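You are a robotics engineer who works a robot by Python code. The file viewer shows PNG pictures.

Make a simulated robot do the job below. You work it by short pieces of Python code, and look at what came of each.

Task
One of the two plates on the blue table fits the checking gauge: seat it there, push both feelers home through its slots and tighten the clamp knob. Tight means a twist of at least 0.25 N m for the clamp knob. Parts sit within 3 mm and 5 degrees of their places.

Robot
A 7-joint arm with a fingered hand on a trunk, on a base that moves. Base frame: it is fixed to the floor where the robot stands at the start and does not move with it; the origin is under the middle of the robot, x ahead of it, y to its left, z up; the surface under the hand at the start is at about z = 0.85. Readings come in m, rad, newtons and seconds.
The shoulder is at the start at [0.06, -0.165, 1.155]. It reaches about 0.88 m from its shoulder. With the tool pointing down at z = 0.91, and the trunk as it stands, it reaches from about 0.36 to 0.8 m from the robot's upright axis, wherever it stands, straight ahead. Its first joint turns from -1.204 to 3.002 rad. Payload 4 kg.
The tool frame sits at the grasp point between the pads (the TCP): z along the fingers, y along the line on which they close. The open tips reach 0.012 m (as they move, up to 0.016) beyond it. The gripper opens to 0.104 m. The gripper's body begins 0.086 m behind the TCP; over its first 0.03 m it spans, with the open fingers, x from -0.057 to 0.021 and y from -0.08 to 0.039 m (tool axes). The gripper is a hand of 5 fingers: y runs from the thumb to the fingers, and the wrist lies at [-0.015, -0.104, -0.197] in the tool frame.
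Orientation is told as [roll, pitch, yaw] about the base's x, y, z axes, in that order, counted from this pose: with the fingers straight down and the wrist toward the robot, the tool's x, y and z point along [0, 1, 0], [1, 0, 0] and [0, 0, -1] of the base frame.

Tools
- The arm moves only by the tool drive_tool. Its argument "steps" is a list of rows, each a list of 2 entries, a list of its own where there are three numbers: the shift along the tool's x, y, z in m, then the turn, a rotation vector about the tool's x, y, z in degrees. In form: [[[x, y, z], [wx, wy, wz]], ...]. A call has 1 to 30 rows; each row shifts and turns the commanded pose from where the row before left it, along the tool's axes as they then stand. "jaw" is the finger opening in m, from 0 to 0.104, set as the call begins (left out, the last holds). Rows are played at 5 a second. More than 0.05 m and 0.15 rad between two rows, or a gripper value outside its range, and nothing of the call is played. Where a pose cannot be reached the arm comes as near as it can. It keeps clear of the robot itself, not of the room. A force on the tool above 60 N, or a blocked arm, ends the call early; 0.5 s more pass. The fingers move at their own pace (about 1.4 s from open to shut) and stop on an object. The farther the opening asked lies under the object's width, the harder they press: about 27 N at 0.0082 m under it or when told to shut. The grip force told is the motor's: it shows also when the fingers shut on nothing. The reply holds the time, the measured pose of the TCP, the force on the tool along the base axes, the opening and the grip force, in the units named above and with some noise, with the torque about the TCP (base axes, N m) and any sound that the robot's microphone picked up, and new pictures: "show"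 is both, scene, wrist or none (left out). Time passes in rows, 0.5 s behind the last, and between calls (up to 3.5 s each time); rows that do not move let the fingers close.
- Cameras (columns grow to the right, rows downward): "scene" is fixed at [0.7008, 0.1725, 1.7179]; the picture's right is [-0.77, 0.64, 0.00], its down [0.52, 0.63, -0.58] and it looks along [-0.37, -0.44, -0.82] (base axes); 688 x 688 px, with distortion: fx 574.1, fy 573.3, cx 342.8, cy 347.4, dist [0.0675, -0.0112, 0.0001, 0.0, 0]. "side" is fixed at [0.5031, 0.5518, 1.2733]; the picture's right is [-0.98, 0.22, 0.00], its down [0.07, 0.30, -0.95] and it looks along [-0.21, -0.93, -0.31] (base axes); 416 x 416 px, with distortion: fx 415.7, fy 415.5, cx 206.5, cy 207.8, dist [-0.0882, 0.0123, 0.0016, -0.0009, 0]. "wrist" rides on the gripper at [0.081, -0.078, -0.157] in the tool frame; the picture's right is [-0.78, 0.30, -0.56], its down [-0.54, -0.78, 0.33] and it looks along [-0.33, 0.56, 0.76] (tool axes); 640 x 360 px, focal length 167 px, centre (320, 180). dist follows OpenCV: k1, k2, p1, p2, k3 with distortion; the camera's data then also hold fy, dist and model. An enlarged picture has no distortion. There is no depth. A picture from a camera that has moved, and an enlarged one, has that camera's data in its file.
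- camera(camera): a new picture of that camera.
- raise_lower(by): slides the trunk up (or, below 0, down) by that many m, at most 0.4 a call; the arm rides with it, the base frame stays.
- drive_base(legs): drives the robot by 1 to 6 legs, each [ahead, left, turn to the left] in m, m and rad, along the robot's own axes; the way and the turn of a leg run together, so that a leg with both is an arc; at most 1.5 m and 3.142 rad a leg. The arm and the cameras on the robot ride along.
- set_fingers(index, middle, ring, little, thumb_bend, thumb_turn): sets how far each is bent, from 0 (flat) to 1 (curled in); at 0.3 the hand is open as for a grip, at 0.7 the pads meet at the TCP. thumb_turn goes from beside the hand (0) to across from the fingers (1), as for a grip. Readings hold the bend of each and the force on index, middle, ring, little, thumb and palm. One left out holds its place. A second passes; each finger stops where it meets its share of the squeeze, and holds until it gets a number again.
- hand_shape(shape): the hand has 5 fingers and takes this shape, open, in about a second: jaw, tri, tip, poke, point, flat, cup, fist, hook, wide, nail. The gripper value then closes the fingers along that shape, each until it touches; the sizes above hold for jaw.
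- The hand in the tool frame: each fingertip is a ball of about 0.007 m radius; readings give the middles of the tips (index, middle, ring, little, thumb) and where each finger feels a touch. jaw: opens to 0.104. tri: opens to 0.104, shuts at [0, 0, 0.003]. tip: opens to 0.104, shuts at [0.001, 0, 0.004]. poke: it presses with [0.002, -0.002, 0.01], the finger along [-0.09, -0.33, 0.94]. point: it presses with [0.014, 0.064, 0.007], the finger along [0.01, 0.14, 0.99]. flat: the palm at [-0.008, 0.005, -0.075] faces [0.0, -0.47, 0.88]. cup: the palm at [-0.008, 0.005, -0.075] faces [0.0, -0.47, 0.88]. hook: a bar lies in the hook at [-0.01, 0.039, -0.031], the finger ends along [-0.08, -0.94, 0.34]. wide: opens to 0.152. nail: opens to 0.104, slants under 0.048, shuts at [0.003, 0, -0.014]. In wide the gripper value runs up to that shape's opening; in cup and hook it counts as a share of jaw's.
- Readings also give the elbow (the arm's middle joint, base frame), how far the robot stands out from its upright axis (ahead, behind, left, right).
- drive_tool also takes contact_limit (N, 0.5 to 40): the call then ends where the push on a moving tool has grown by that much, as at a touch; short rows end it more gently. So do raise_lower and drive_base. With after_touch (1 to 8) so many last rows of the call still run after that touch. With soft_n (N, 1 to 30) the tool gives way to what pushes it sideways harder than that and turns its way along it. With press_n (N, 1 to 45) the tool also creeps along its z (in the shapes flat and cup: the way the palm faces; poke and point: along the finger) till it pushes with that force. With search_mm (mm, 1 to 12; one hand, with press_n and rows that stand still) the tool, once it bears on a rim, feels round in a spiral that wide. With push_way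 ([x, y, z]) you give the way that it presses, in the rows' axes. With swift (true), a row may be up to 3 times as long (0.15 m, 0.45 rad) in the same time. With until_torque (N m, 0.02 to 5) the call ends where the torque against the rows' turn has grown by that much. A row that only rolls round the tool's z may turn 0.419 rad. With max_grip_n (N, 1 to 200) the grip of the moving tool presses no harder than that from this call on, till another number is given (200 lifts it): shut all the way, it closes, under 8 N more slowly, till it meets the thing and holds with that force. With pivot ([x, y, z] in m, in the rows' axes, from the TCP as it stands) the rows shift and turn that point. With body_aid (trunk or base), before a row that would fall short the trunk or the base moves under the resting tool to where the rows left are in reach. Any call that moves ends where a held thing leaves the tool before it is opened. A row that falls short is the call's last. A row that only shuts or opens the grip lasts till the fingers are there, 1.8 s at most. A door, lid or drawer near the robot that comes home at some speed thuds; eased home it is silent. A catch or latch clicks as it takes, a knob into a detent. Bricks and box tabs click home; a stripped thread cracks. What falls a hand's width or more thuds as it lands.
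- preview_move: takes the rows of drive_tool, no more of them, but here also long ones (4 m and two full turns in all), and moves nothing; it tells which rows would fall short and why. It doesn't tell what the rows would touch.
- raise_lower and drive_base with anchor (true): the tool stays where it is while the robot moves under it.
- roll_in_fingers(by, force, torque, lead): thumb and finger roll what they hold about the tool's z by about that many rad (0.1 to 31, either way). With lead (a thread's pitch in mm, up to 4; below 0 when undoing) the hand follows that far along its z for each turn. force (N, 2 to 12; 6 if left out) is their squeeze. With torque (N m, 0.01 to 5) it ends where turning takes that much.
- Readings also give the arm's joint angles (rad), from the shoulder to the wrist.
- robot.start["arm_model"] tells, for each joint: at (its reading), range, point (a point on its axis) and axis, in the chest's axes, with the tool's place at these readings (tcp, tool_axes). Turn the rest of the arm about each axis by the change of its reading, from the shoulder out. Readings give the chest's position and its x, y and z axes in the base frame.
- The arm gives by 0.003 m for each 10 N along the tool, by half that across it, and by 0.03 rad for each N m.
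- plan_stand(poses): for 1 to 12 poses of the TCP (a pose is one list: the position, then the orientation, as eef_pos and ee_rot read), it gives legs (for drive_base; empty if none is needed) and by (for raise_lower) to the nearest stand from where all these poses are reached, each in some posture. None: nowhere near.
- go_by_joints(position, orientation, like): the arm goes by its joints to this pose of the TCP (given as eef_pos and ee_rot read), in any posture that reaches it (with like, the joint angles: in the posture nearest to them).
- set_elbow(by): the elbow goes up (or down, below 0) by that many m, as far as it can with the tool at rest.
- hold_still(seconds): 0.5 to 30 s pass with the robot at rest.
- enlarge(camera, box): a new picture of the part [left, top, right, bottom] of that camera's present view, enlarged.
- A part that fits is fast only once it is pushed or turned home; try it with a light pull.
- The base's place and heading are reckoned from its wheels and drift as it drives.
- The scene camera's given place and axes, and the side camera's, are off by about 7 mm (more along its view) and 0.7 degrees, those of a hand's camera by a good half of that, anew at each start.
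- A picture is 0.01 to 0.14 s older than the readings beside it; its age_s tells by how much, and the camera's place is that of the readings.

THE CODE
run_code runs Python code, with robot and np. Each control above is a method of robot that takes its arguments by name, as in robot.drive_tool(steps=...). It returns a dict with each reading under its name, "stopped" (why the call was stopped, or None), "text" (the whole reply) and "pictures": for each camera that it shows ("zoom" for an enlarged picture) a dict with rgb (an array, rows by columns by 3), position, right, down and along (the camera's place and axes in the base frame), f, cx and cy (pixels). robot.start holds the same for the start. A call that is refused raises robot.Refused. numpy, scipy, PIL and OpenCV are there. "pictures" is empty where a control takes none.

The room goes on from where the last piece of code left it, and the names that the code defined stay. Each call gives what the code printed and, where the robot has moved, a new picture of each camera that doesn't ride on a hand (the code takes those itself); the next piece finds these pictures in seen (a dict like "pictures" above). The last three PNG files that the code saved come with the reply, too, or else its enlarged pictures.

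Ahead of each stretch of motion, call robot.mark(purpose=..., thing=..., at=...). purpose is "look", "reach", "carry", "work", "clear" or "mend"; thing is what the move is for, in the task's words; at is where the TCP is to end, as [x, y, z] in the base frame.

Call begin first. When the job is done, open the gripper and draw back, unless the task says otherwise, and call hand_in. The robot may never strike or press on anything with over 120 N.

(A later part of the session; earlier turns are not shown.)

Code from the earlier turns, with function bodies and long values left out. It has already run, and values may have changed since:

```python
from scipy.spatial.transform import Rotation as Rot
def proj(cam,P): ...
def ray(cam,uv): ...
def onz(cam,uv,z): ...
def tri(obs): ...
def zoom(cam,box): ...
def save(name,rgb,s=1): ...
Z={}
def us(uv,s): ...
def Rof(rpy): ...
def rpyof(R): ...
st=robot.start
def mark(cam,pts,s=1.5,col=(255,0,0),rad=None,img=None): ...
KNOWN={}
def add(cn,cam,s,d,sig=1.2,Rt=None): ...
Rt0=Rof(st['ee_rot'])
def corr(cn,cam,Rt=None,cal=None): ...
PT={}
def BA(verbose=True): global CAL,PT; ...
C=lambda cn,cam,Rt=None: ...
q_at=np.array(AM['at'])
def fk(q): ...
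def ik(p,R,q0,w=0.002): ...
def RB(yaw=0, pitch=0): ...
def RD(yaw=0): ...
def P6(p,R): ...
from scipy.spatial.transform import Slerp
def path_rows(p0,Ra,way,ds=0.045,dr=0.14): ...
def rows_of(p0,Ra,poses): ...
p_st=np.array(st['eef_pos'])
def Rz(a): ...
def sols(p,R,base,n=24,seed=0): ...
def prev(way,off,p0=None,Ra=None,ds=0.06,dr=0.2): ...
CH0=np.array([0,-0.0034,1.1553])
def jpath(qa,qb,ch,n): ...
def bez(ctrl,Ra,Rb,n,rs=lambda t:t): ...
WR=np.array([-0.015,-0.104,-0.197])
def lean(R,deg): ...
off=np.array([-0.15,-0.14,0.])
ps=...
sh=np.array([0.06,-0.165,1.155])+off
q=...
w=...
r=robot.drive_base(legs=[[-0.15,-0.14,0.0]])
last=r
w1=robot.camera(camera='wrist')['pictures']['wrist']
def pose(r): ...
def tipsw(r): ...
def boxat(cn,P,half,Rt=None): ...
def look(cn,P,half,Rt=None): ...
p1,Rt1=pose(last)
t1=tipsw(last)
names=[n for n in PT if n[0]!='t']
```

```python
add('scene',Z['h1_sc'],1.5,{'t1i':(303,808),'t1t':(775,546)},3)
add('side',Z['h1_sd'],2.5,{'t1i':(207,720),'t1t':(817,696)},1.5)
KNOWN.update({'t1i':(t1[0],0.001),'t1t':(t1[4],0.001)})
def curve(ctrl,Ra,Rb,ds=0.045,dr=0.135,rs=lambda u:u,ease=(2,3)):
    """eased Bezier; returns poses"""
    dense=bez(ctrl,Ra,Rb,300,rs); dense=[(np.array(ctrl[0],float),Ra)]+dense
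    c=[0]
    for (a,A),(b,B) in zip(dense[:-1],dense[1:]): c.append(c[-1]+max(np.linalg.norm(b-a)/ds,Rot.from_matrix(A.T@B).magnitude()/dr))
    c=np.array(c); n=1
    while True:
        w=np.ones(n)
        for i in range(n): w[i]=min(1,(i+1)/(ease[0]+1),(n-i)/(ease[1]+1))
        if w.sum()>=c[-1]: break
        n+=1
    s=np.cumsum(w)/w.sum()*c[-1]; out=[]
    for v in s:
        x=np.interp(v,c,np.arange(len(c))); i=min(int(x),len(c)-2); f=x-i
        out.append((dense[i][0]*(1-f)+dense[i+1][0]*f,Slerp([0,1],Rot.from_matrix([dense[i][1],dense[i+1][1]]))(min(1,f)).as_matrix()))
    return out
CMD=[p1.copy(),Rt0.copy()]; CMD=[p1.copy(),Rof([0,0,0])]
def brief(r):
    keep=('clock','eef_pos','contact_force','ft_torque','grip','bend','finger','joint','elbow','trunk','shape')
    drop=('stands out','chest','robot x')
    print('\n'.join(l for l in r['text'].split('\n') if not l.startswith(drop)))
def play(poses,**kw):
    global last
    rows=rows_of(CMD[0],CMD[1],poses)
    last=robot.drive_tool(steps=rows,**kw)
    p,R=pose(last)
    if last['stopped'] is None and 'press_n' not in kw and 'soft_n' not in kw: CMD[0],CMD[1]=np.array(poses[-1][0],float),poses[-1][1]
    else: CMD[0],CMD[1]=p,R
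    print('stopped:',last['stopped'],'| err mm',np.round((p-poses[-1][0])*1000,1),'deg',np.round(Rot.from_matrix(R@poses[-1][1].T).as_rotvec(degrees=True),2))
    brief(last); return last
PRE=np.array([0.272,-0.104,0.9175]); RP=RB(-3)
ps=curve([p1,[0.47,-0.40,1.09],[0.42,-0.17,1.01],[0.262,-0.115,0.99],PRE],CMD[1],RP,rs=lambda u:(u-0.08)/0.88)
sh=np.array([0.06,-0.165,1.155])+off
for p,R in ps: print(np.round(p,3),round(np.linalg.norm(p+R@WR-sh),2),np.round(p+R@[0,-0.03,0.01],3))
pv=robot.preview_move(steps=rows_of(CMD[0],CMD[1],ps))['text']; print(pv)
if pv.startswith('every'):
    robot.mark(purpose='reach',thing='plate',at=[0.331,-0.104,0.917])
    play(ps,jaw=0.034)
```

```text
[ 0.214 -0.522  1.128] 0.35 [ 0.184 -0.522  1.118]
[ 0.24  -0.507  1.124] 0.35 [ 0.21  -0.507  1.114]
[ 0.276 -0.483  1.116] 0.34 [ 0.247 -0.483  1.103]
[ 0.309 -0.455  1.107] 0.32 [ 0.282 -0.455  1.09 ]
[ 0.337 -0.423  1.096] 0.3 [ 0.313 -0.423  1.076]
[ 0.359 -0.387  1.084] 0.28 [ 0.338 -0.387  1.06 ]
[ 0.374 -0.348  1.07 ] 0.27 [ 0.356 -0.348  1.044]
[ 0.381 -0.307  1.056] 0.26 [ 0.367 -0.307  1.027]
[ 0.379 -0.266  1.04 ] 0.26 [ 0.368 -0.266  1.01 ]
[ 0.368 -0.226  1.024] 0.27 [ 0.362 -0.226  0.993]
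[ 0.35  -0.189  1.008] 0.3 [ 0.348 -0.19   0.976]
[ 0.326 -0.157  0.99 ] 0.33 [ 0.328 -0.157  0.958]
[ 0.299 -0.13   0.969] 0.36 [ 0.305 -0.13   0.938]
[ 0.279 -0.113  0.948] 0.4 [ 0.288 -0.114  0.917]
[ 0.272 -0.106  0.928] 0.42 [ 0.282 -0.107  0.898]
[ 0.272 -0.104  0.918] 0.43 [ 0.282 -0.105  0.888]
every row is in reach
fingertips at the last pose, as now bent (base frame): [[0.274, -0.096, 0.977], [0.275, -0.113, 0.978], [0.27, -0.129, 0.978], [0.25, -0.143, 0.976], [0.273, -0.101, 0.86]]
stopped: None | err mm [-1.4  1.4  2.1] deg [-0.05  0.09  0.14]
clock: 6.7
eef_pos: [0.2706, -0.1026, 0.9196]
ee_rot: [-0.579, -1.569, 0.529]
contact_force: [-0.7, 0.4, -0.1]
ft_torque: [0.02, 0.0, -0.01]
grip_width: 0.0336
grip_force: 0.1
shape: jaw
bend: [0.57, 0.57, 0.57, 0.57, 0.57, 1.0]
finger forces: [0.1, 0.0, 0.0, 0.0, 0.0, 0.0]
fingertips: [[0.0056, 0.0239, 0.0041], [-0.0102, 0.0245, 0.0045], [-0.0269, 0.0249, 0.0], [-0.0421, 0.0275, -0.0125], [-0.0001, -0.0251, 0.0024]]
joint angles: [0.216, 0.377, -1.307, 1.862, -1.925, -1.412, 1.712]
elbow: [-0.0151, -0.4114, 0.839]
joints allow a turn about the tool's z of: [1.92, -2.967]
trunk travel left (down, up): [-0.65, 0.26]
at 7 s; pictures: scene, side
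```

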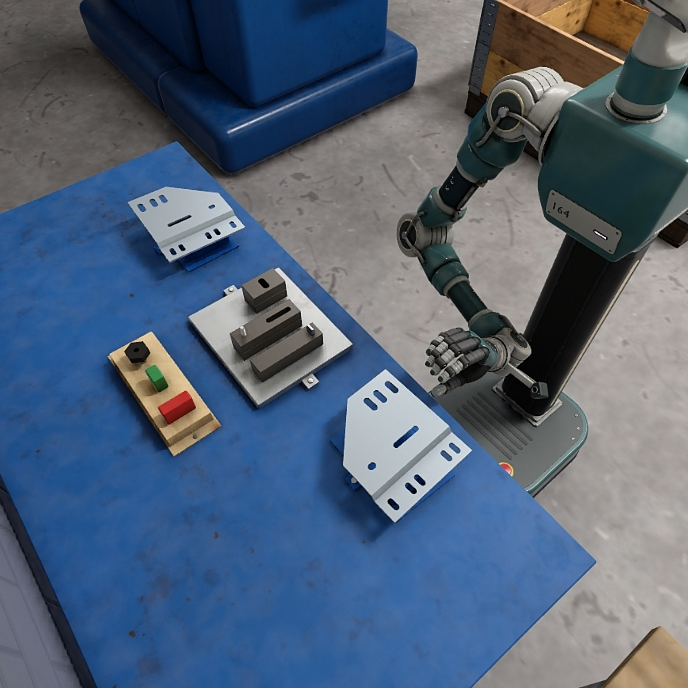

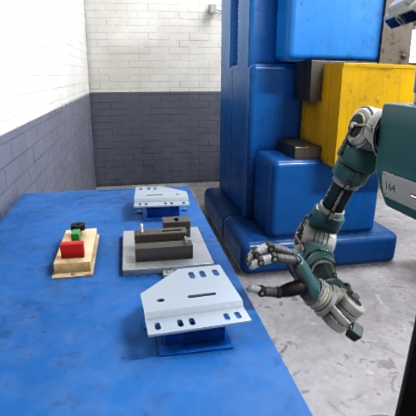

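```python
p2,Rt2=pose(last); t2=tipsw(last); print(t2)
Z['h2_sc']=look('scene',p2+[0.01,0,0.0],58); Z['h2_sd']=look('side',p2+[-0.0,0,-0.01],50); Z['p2_w']=look('wrist',[0.36,-0.09,0.9],62,Rt2)
names=[n for n in PT if n[0]!='t']
save('a.png',mark(C('scene',Z['h2_sc']),t2,1.5,rad=0.007));save('b.png',mark(C('side',Z['h2_sd']),t2,2.5,rad=0.007))
cw=C('wrist',Z['p2_w'],Rt2)
im=mark(cw,np.array([PT[n] for n in names if n[0] in 'Psfh' or n=='pL']),2); save('c.png',mark(cw,t2,2,rad=0.007,img=im,col=(0,255,0)))
print(proj(C('scene',Z['h2_sc']),t2)*1.5,proj(C('side',Z['h2_sd']),t2)*2.5, cw['position'])
for n in names:
    uv=(proj(cw,PT[n])[0]+.5)*2-.5
    if 0<uv[0]<1280 and 0<uv[1]<720: print(n,np.round(uv),end='; ')
```

```text
[[ 0.275  -0.0972  0.9435]
 [ 0.2746 -0.113   0.9441]
 [ 0.2693 -0.1294  0.9445]
 [ 0.2561 -0.144   0.9472]
 [ 0.273  -0.1028  0.8945]]
[[577.6    449.4097]
 [515.9398 388.6832]
 [472.0187 312.2362]
 [468.7631 213.7822]
 [527.5464 562.3616]] [[512.5393 355.0345]
 [486.7519 313.9263]
 [486.4507 271.4543]
 [530.0057 220.3507]
 [503.3449 585.4627]] [ 0.1168 -0.0134  0.8439]
B1 [1154.  663.]; B4 [1100.  637.]; C1 [1052.  642.]; C3 [1254.  662.]; C4 [1001.  619.]; K3 [857. 642.]; K4 [782. 624.]; K5 [812. 691.]; K6 [734. 664.]; P1 [1036.  473.]; P2 [849. 466.]; P3 [547. 373.]; P4 [377. 290.]; P6 [204. 245.]; P7 [273.  97.]; P8 [488. 217.]; P9 [548. 188.]; f1 [365. 177.]; f2 [346. 196.]; f3 [306. 239.]; f4 [295. 250.]; f5 [278. 268.]; hole [495. 325.]; knob [1056.  668.]; kscrew [786. 679.]; pL [575. 300.]; pin [1252.  624.]; s1 [905. 421.]; s2 [848. 423.]; s3 [808. 424.]; stand1 [667. 621.]; stand2 [ 62. 354.]; stud [1164.  603.];
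at 7 s; pictures: a.png, b.png, c.png
```

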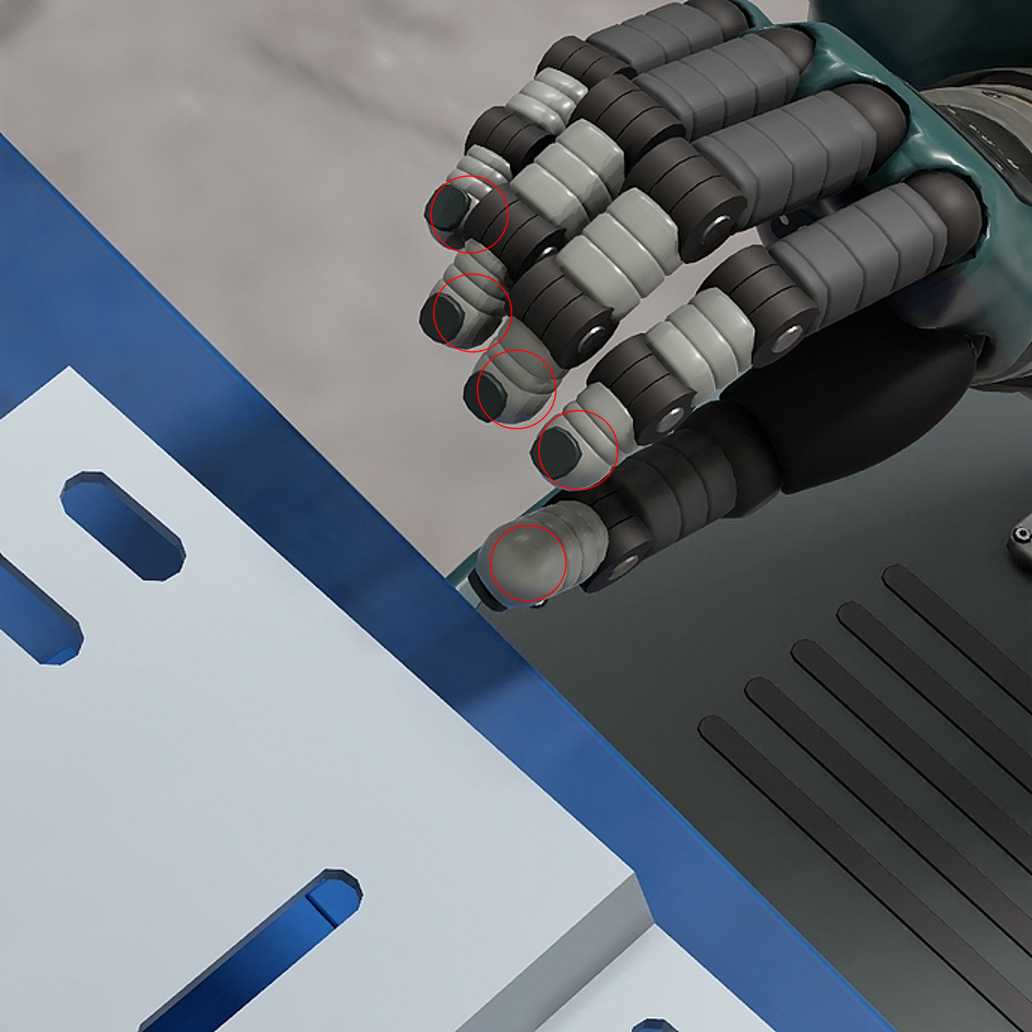

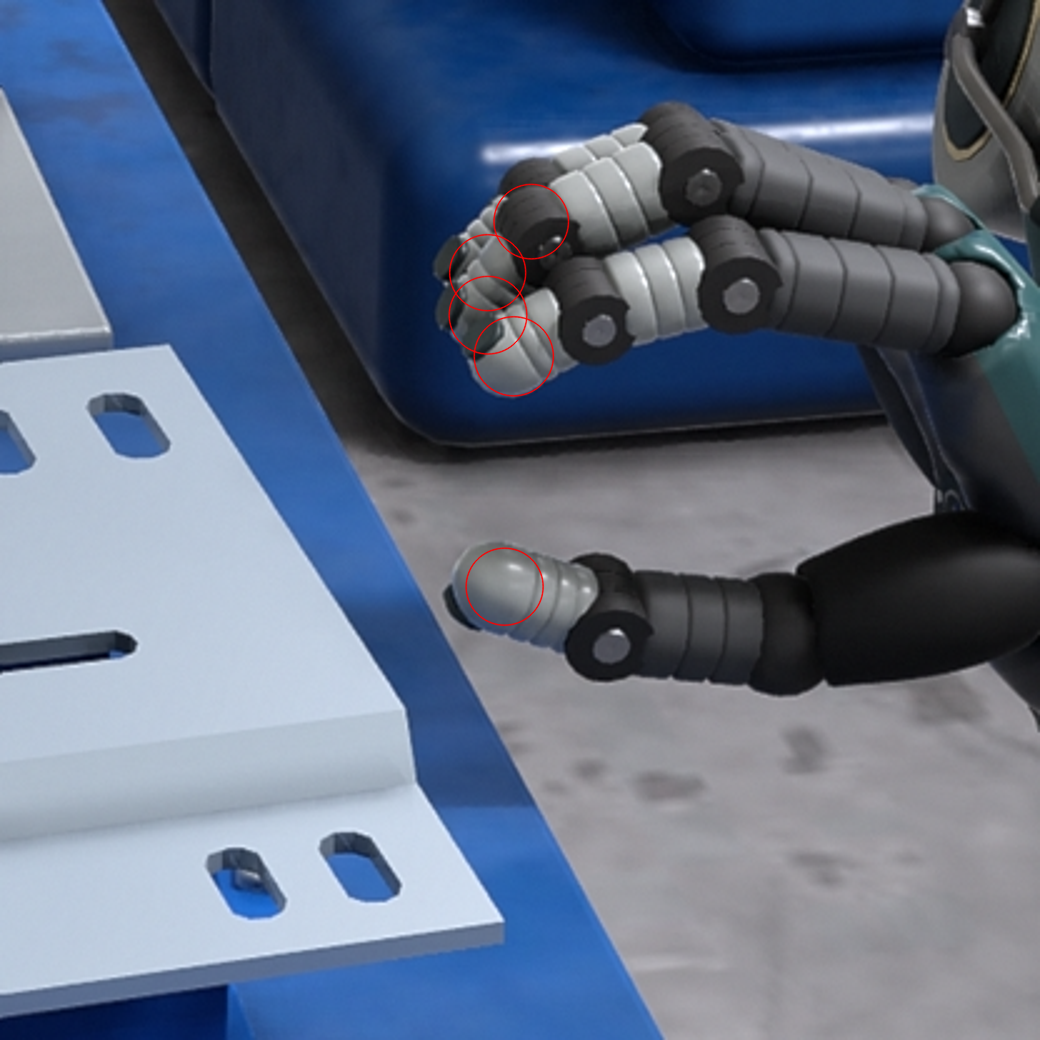

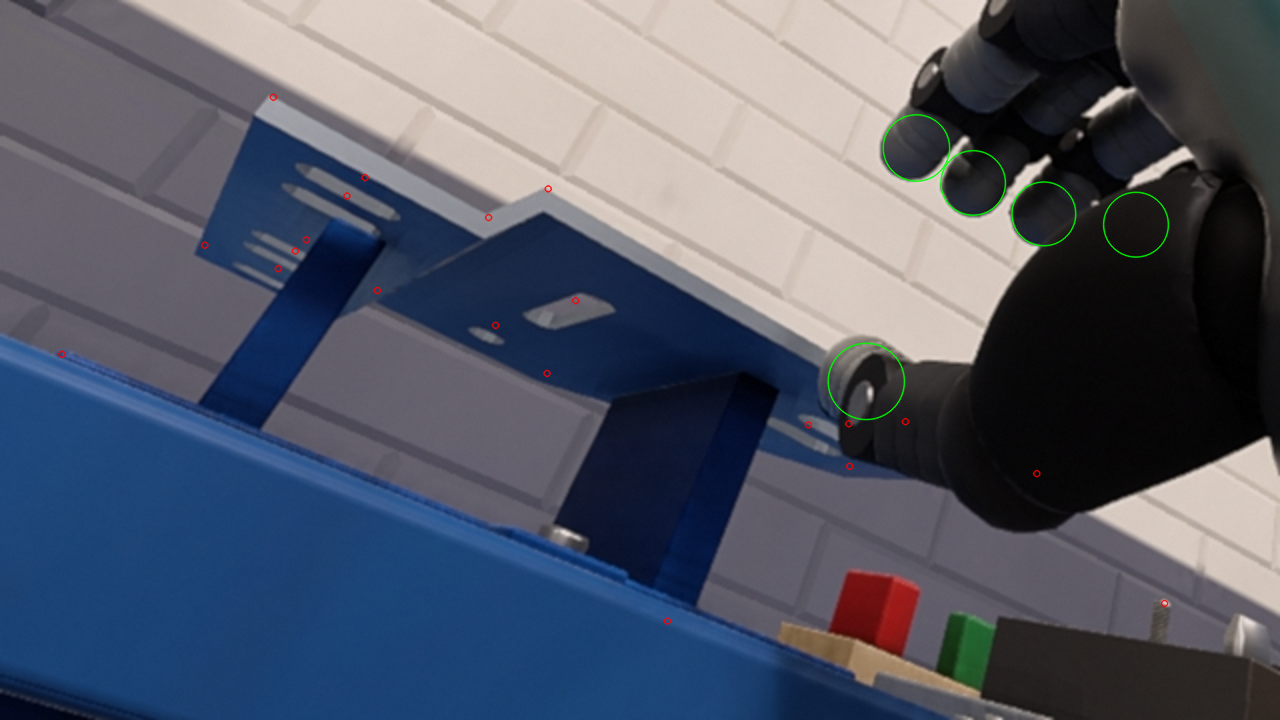

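```python
hs=C('scene',Z['h2_sc']); hd=C('side',Z['h2_sd'])
def onx(cam,uv,x):
    d=ray(cam,uv); return cam['position']+d*(x-cam['position'][0])/d[0]
for nm,a,b in [('thumbIP',(625,567),(612,647)),('idxDIP',(669,419),(598,330)),('idxPIP',(788,338),(740,295)),('midPIP',(714,231),(704,186)),('midDIP',(591,341),(550,246)),('idxMCP',(945,215),(985,295))]:
    P,e=tri([(hs,us(a,1.5)),(hd,us(b,2.5))]); print(nm,Rt2.T@(P-p2),np.round(e,4))
for p in [(743,372),(779,392),(611,401)]: print('rib',onz(cw,us(p,2),0.9053),onx(cw,us(p,2),0.346))
print('thick',onx(cw,us((547,190),2),0.3112),onx(cw,us((545,211),2),0.3112),onx(cw,us((271,98),2),0.3095),onx(cw,us((253,117),2),0.3095))
add('scene',Z['h2_sc'],1.5,{'t2i':(579,450),'t2t':(524,563)},3)
add('side',Z['h2_sd'],2.5,{'t2i':(510,357),'t2t':(499,585)},1.5)
add('wrist',Z['p2_w'],2,{'t2i':(914,148),'t2m':(972,184),'t2r':(1042,214)},1.5,Rt2)
add('wrist',Z['p2_w'],2,{'P7':(271,98),'P9':(547,190),'P8':(487,218),'stud':(1162,602)},1.0,Rt2)
KNOWN.update({'t2i':(t2[0],0.001),'t2t':(t2[4],0.001),'t2m':(t2[1],0.001),'t2r':(t2[2],0.001)})
old=dict(PT); BA(False)
for n in ['hole','P1','P9','P7','stud','pin','B2','knob']: print(n,PT[n],np.round((PT[n]-old[n])*1000,1))
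```

```text
thumbIP [ 0.0083 -0.0344 -0.0159] [0.0001 0.0001]
idxDIP [ 0.0135  0.0317 -0.0088] [0.0001 0.0001]
idxPIP [ 0.0162  0.0378 -0.0335] [0.0002 0.0002]
midPIP [-0.0036  0.0498 -0.0324] [0.0003 0.0003]
midDIP [-0.0034  0.0403 -0.0045] [0.0001 0.0001]
idxMCP [ 0.0119  0.0316 -0.0796] [0.001 0.001]
rib [ 0.3464 -0.1108  0.9053] [ 0.346  -0.1106  0.9052]
rib [ 0.3472 -0.1224  0.9053] [ 0.346  -0.1218  0.905 ]
rib [ 0.4522 -0.1157  0.9053] [ 0.346  -0.0833  0.8859]
thick [ 0.3112 -0.0418  0.9092] [ 0.3112 -0.0436  0.9054] [0.3095 0.0064 0.899 ] [0.3095 0.0066 0.8948]
scene [-3.8811 -1.8769 -2.0335] [ 0.2064 -0.6834 -0.0665]
side [1.9661 1.4266 2.1636] [-0.1917  0.2018  0.2369]
wrist [-1.333   1.3662 -2.7199] [-0.0663  0.3869 -0.0528]
cost 32.64338871666605 n 187
out ('wrist', 'pL', array([ 2.9117, -1.8324]))
hole [ 0.4469 -0.0692  0.9093] [-0.   0.2 -0.3]
P1 [ 0.3156 -0.1834  0.9087] [-0.1  0.1 -0.2]
P9 [ 0.311  -0.0417  0.9092] [-0.2  0.1 -0.3]
P7 [0.3093 0.0065 0.899 ] [-0.2  0.2 -0.3]
stud [ 0.4563 -0.3933  0.9314] [ 0.2  0.1 -0. ]
pin [ 0.3596 -0.3297  0.9138] [ 0.  -0.1 -0.2]
B2 [ 0.3479 -0.407   0.91  ] [ 0.  -0.1 -0.2]
knob [ 0.6126 -0.4848  0.9093] [ 0.3 -0.1 -0.2]
at 7 s; pictures: none, as the robot has not moved
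```

```python
CMD[0],CMD[1]=pose(last)
GP=np.array([0.3336,-0.103,0.9172])
robot.mark(purpose='reach',thing='plate',at=GP.tolist())
play(curve([CMD[0],[0.29,-0.103,0.9172],GP],CMD[1],RP,ds=0.018,ease=(1,2)))
last=robot.set_fingers(index=0.72,middle=0.72,ring=0.72,little=0.72,thumb_bend=0.605)
brief(last); print(tipsw(last))
def shots(P,hs=58,hd=45,hw=62,pts=None,rad=None,which='abc'):
    p,R=pose(last); out={}
    for f,cn,h,s in (('a','scene',hs,1.5),('b','side',hd,2.5),('c','wrist',hw,2)):
        if f not in which: continue
        z=look(cn,P,h,R); c=C(cn,z,R); out[cn]=c; out[cn+'_raw']=z
        if pts is None: save(f+'.png',z['rgb'],s)
        else: save(f+'.png',mark(c,pts,s,rad=rad))
    return out
S=shots([0.35,-0.09,0.91])
```

```text
stopped: None | err mm [1.  0.2 1. ] deg [-0.02  0.04 -0.04]
clock: 8.2
eef_pos: [0.3346, -0.1028, 0.9182]
ee_rot: [-0.559, -1.57, 0.506]
contact_force: [0.1, -0.2, 0.0]
ft_torque: [0.0, 0.02, 0.0]
grip_width: 0.0336
grip_force: 0.0
shape: jaw
bend: [0.57, 0.57, 0.57, 0.57, 0.57, 1.0]
finger forces: [0.1, 0.1, 0.0, 0.1, 0.0, 0.0]
fingertips: [[0.0056, 0.0239, 0.0041], [-0.0102, 0.0245, 0.0045], [-0.0269, 0.0249, 0.0], [-0.0421, 0.0275, -0.0125], [-0.0001, -0.0251, 0.0024]]
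joint angles: [0.323, 0.344, -1.25, 1.74, -1.834, -1.363, 1.794]
elbow: [0.0182, -0.4023, 0.8482]
joints allow a turn about the tool's z of: [1.745, -4.363]
trunk travel left (down, up): [-0.65, 0.26]
clock: 9.3
eef_pos: [0.3343, -0.1027, 0.9183]
ee_rot: [-0.565, -1.569, 0.513]
contact_force: [-0.7, 0.4, -0.4]
mean force: [0.03, 0.03, 0.12]
ft_torque: [0.0, 0.03, 0.0]
grip_width: 0.0099
grip_force: 0.1
shape: fingers
bend: [0.72, 0.72, 0.72, 0.72, 0.62, 1.0]
finger forces: [0.0, 0.0, 0.0, 0.1, 0.0, 0.0]
fingertips: [[0.0065, 0.0028, 0.0013], [-0.0114, 0.0029, 0.0013], [-0.0269, 0.0035, -0.0029], [-0.0404, 0.0059, -0.0147], [0.0008, -0.0213, 0.0033]]
joint angles: [0.323, 0.344, -1.25, 1.742, -1.834, -1.361, 1.792]
elbow: [0.0182, -0.4023, 0.8482]
trunk travel left (down, up): [-0.65, 0.26]
[[ 0.3359 -0.0963  0.9211]
 [ 0.335  -0.1141  0.9212]
 [ 0.33   -0.1294  0.9218]
 [ 0.3175 -0.1423  0.9243]
 [ 0.3376 -0.1021  0.897 ]]
at 9 s; pictures: scene, side, a.png, b.png, c.png
```

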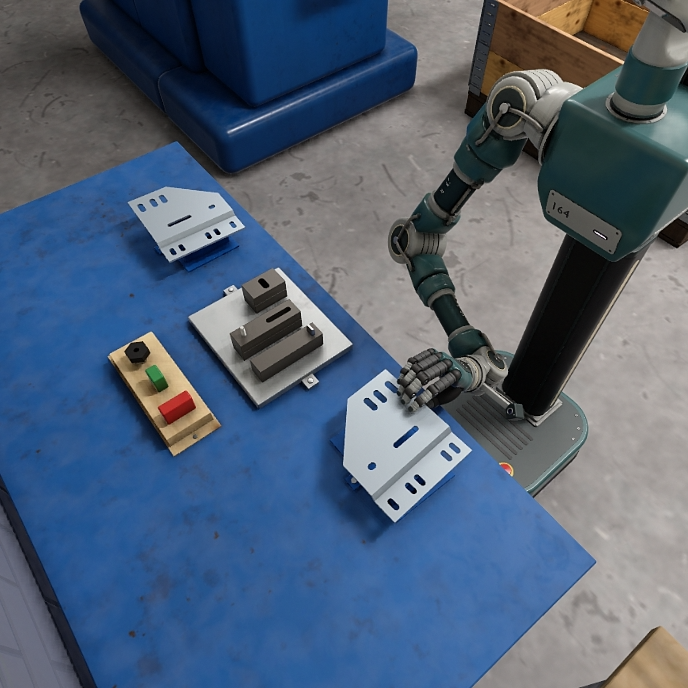

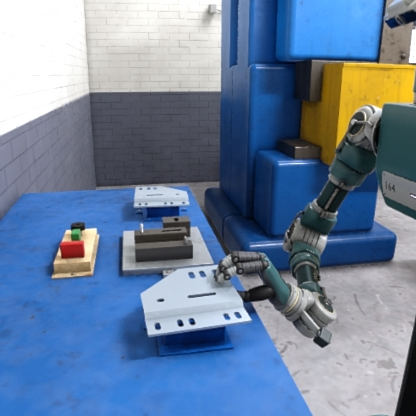

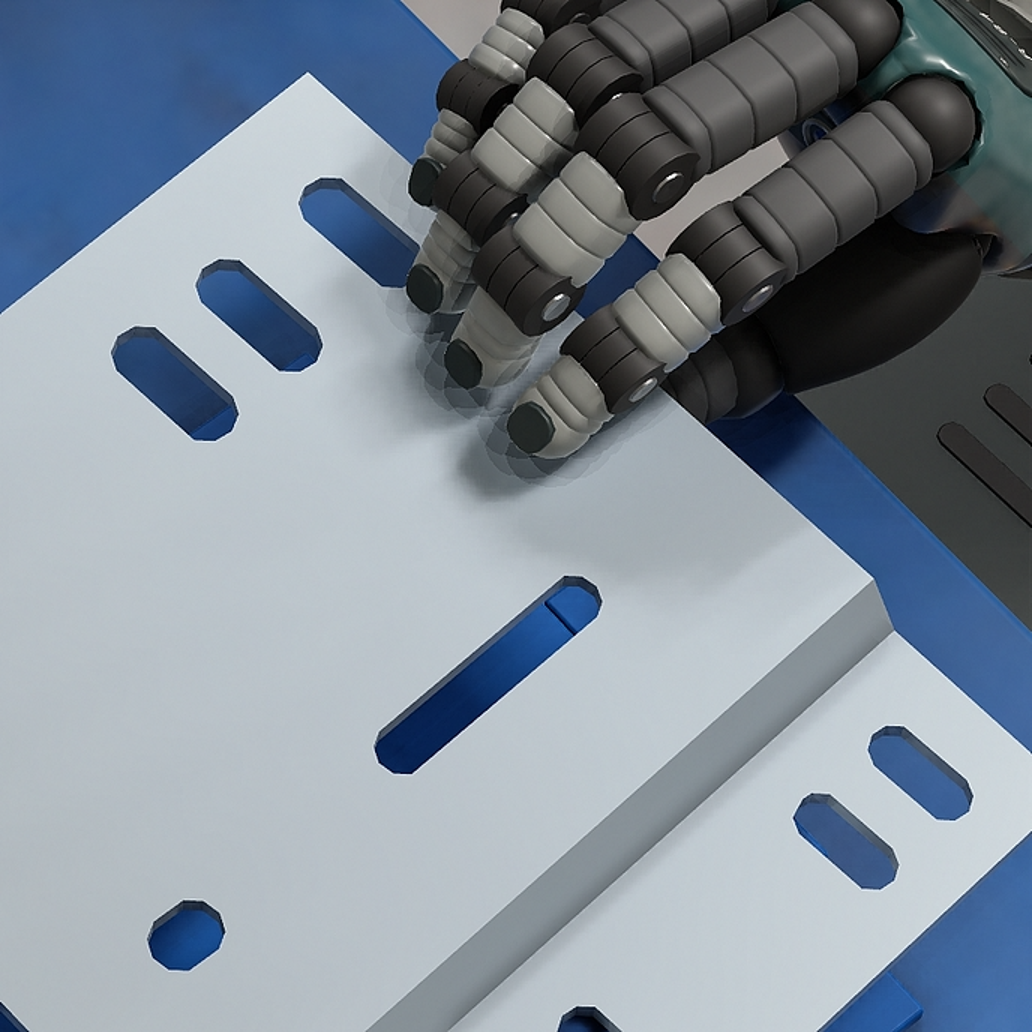

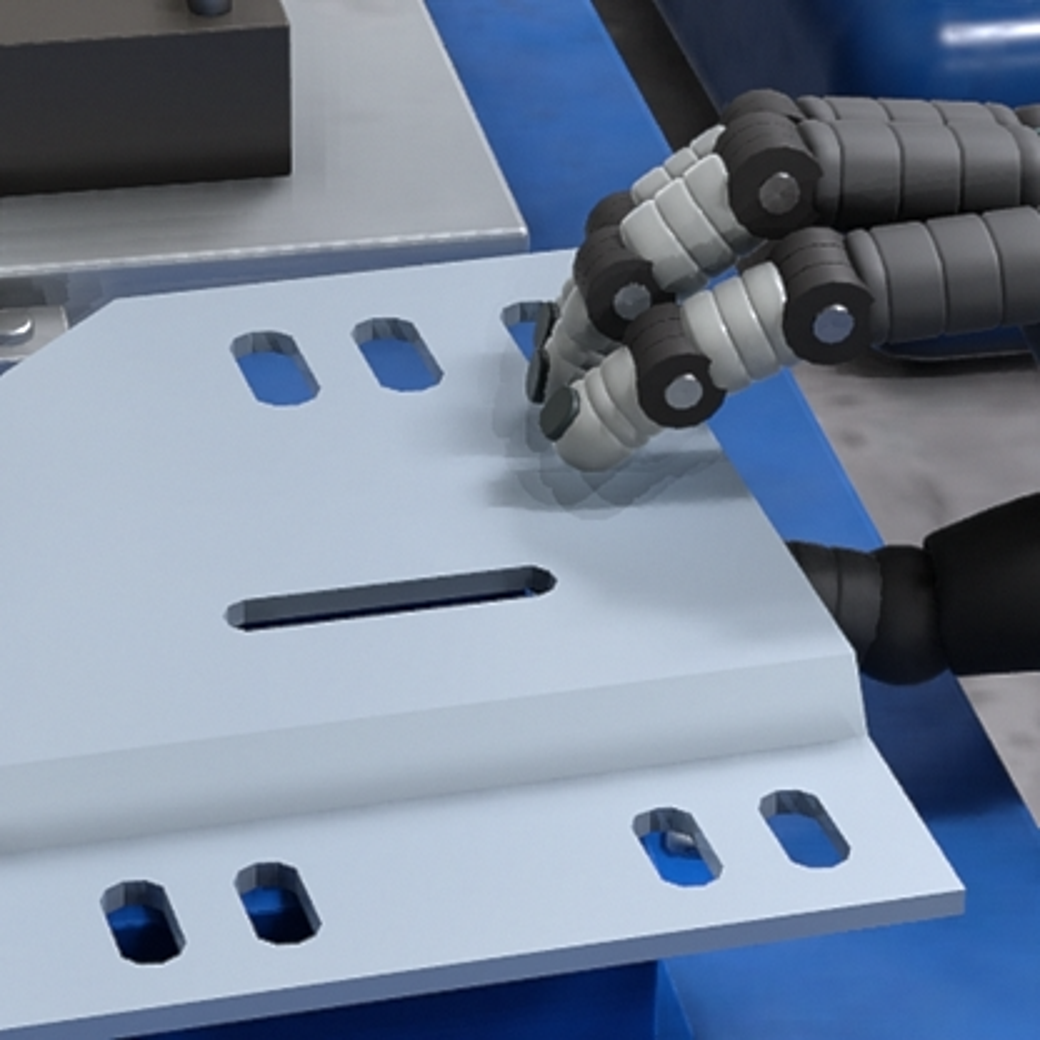

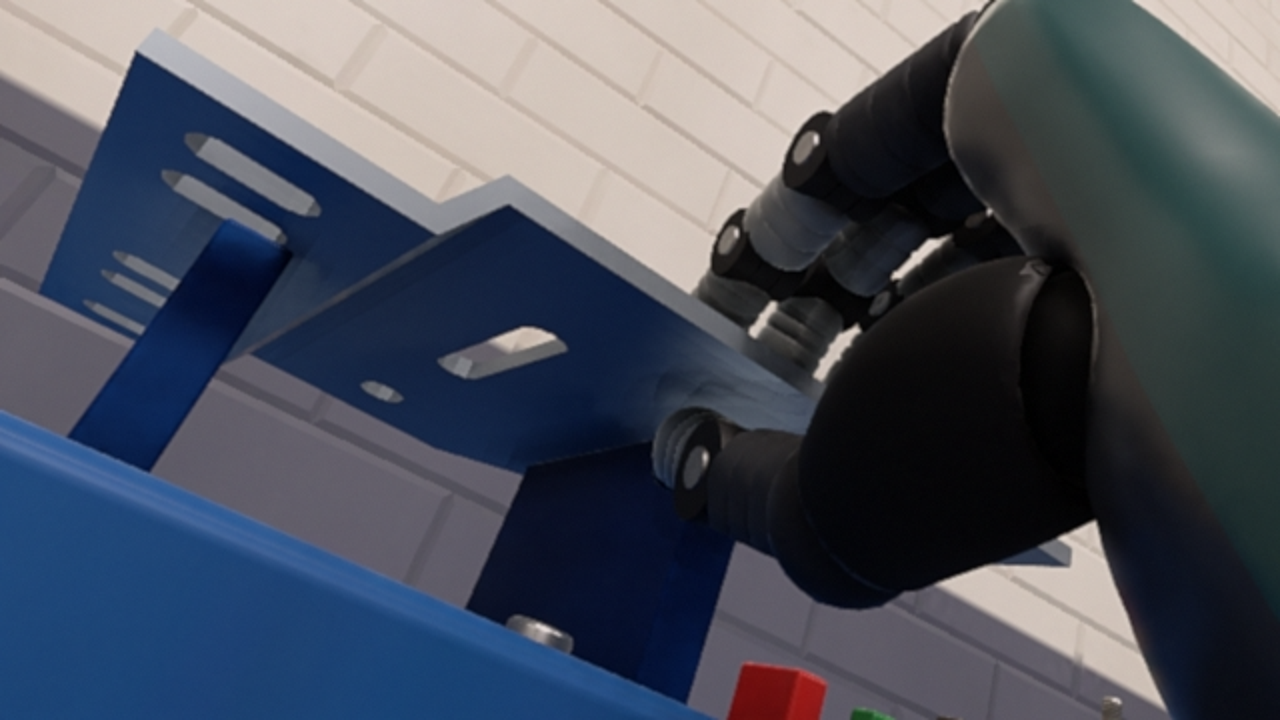

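```python
last=robot.set_fingers(index=0.775,middle=0.775,ring=0.775,thumb_bend=0.645)
print(last['text']); print(tipsw(last))
PN=['P1','P2','P3','P4','P6','P7','P8','P9','hole','pL','s1','s2','s3','f1','f2','f3','f4','f5']
PW0=np.array([PT[n] for n in PN])
S=shots([0.39,-0.085,0.91],hs=85,hd=62,pts=PW0)
```

```text
clock: 10.6
eef_pos: [0.3355, -0.1017, 0.9198]
ee_rot: [-1.522, -1.562, 1.47]
contact_force: [2.0, -1.5, 8.2]
mean force: [0.86, 0.04, 2.5]
ft_torque: [-0.26, 0.17, 0.12]
grip_width: 0.0041
grip_force: 12.9
shape: fingers
bend: [0.76, 0.77, 0.77, 0.72, 0.7, 1.0]
finger forces: [3.3, 5.9, 8.2, 0.0, 9.3, 0.0]
fingertips: [[0.0052, -0.0057, -0.0072], [-0.0104, -0.0051, -0.0098], [-0.025, -0.0068, -0.0112], [-0.0404, 0.0059, -0.0147], [0.0011, -0.0211, 0.0053]]
touch: [[0.0049, -0.012, -0.0072], [-0.0131, -0.0108, -0.0052], [-0.028, -0.0114, -0.0081], -, [0.0007, -0.0151, 0.0051]]
joint angles: [0.325, 0.347, -1.248, 1.749, -1.831, -1.354, 1.784]
elbow: [0.0193, -0.4033, 0.8463]
trunk travel left (down, up): [-0.65, 0.26]
robot x, y, heading: [-0.1501, -0.1392, 0.002]
stands out: [0.502, 0.24, 0.24, 0.331]
chest position: [-0.1501, -0.1435, 1.1547]
chest axes: [[1.0, 0.0006, -0.0011], [-0.0006, 1.0, 0.0016], [0.0011, -0.0016, 1.0]]
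[[ 0.3286 -0.0962  0.9141]
 [ 0.3252 -0.1116  0.9148]
 [ 0.323  -0.1261  0.9132]
 [ 0.3187 -0.1412  0.9261]
 [ 0.3408 -0.1011  0.8987]]
at 11 s; pictures: scene, side, a.png, b.png, c.png
```

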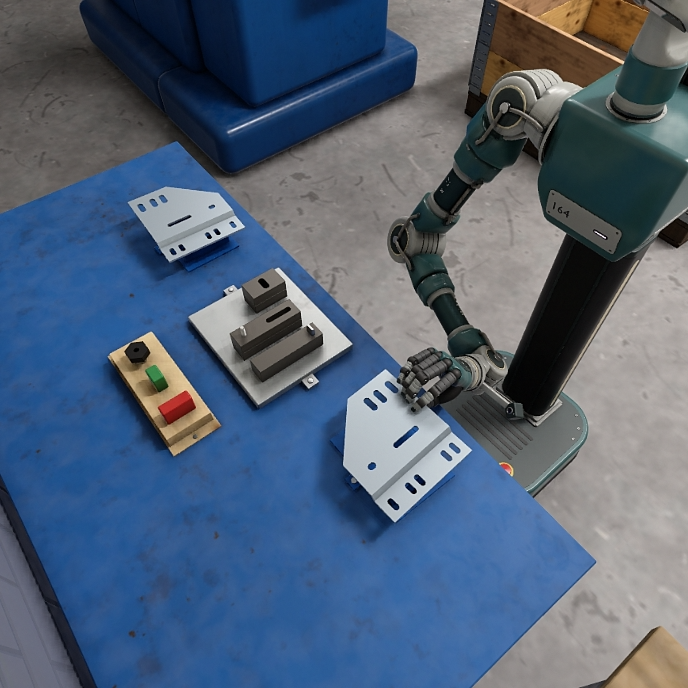

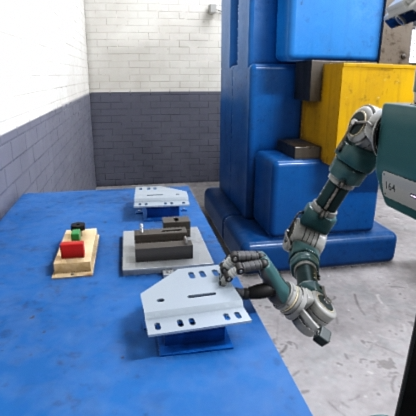

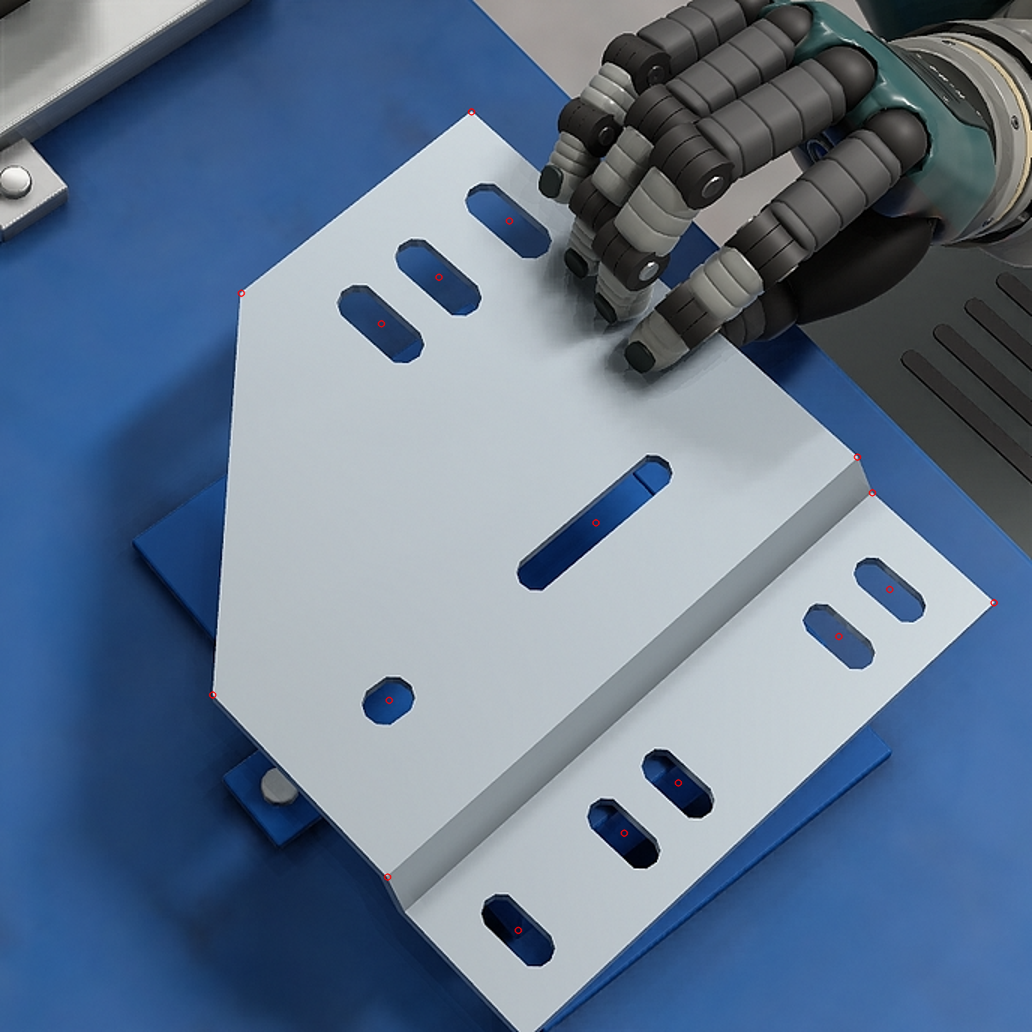

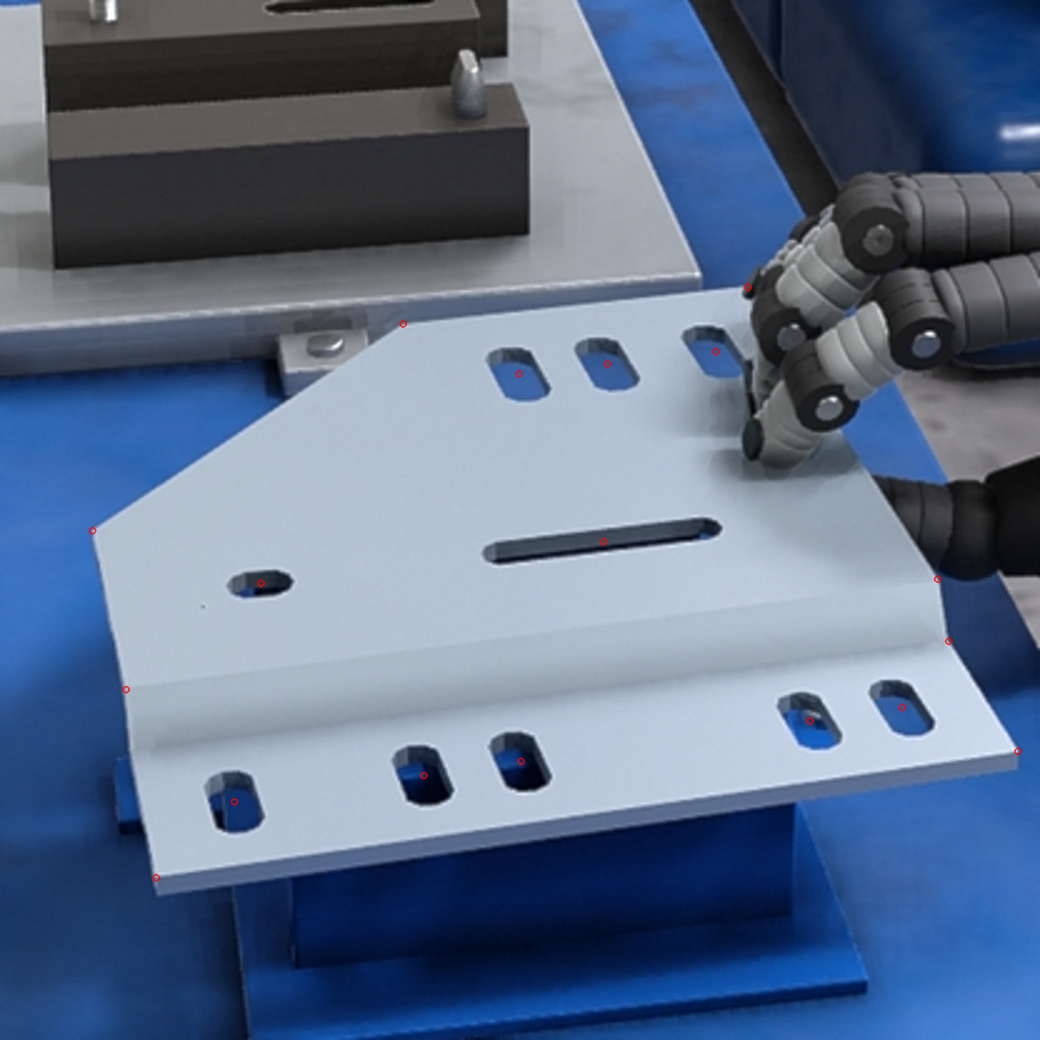

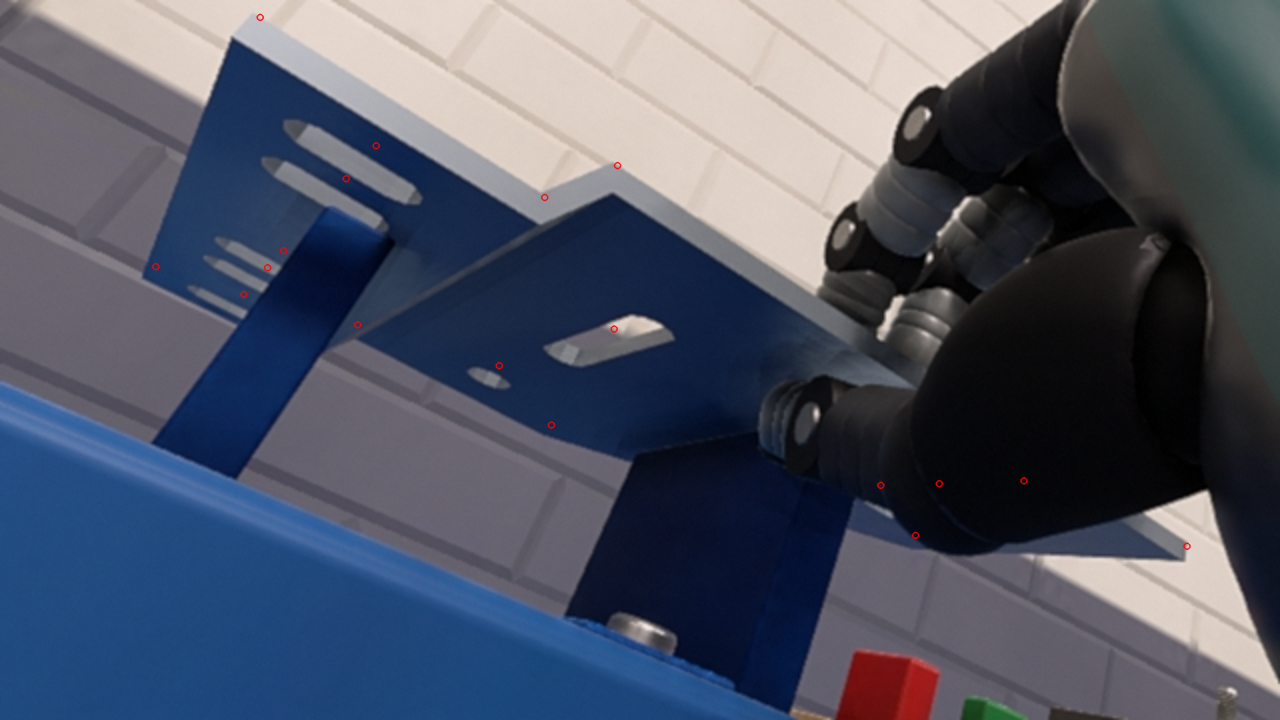

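```python
last=robot.hold_still(seconds=0.5); print(last['text'])
F=np.array(last['contact_force']); T=np.array(last['ft_torque']); p,R=pose(last)
O=np.array([0.347,-0.116,0.905]); print('moment on plate about rib end',-(T+np.cross(p-O,F)))
S=shots([0.39,-0.085,0.91],hs=85,hd=62,pts=PW0,which='b')
```

```text
clock: 11.1
eef_pos: [0.3356, -0.1017, 0.9198]
ee_rot: [-1.472, -1.562, 1.422]
contact_force: [1.7, -1.0, 8.1]
mean force: [1.74, -0.55, 8.04]
ft_torque: [-0.31, 0.19, 0.12]
grip_width: 0.0041
grip_force: 13.3
shape: fingers
bend: [0.77, 0.77, 0.77, 0.72, 0.7, 1.0]
finger forces: [3.4, 6.0, 8.2, 0.0, 9.5, 0.0]
fingertips: [[0.0052, -0.0057, -0.0072], [-0.0104, -0.0051, -0.0098], [-0.025, -0.0068, -0.0112], [-0.0404, 0.0059, -0.0147], [0.0011, -0.0211, 0.0053]]
touch: [[0.0052, -0.0107, -0.0066], [-0.0126, -0.0125, -0.0055], [-0.0276, -0.0117, -0.008], -, [0.0009, -0.0156, 0.0057]]
joint angles: [0.326, 0.349, -1.248, 1.751, -1.829, -1.351, 1.782]
elbow: [0.0198, -0.4035, 0.8461]
trunk travel left (down, up): [-0.65, 0.26]
robot x, y, heading: [-0.1501, -0.1392, 0.002]
stands out: [0.502, 0.24, 0.24, 0.331]
chest position: [-0.1501, -0.1436, 1.1546]
chest axes: [[1.0, 0.0006, -0.001], [-0.0006, 1.0, 0.0016], [0.001, -0.0016, 1.0]]
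moment on plate about rib end [ 0.1794 -0.3075 -0.1071]
at 11 s; pictures: scene, side, b.png
```

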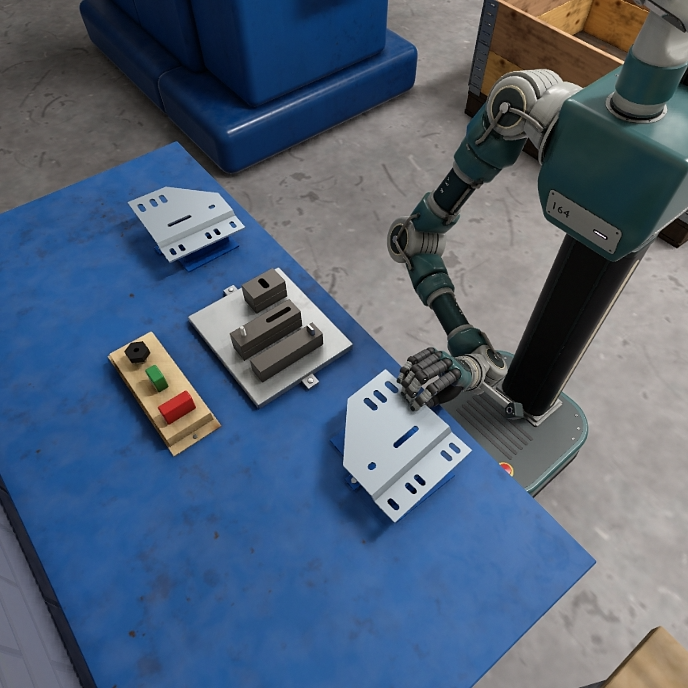

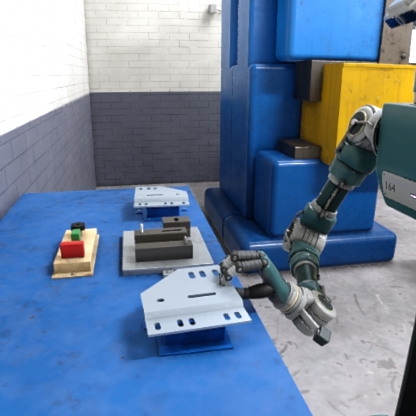

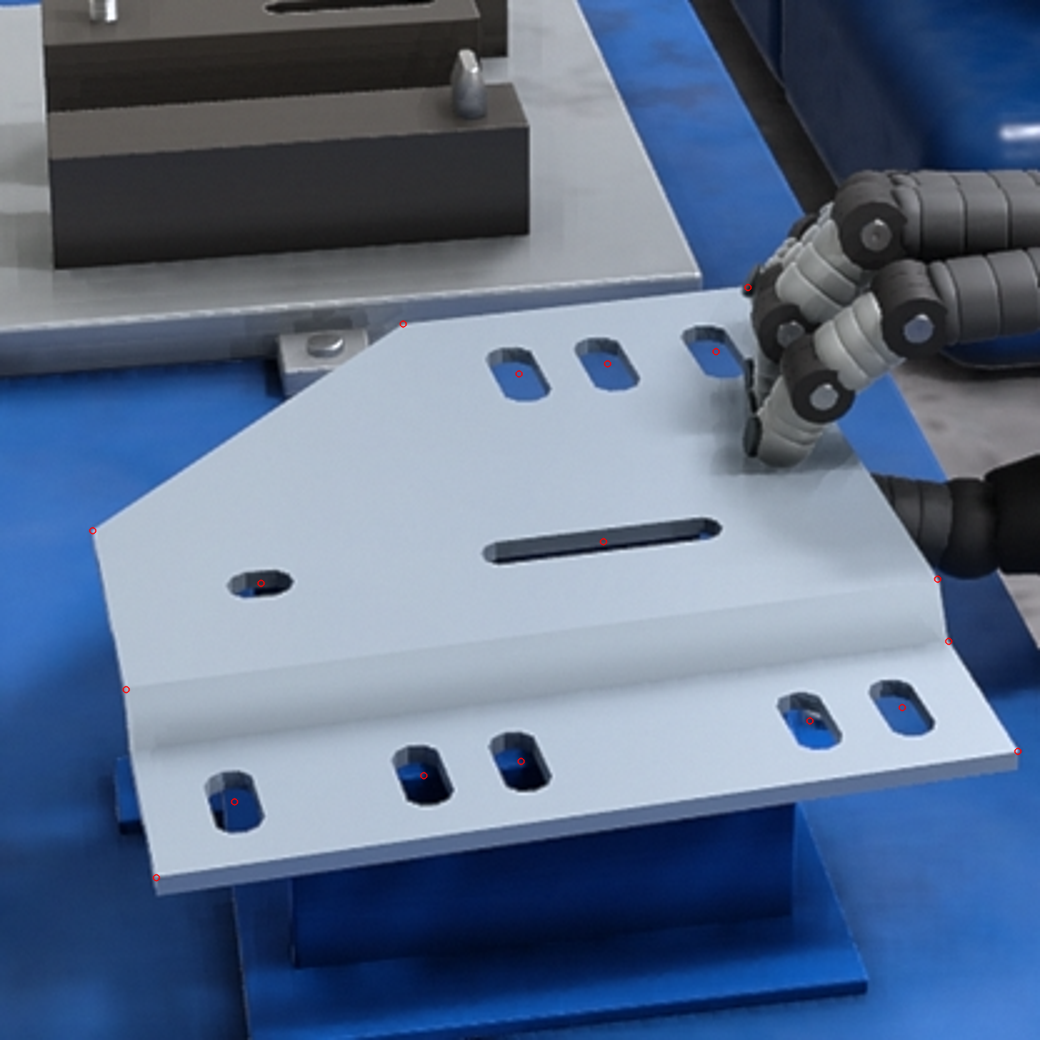

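```python
p3,Rt3=pose(last)
z=look('side',p3+[-0.08,0,-0.03],62); c=C('side',z)
grid=np.array([p3+Rt3@[0.0,y,zz] for y in (-0.08,-0.06,-0.04,-0.02,0) for zz in (-0.14,-0.12,-0.10,-0.08,-0.06,-0.04,-0.02,0)])
save('a.png',mark(c,grid,2.5))
z=look('scene',p3+[-0.08,0,-0.03],62); c=C('scene',z); save('b.png',mark(c,grid,1.5))
```

```text
at 11 s; pictures: a.png, b.png
```

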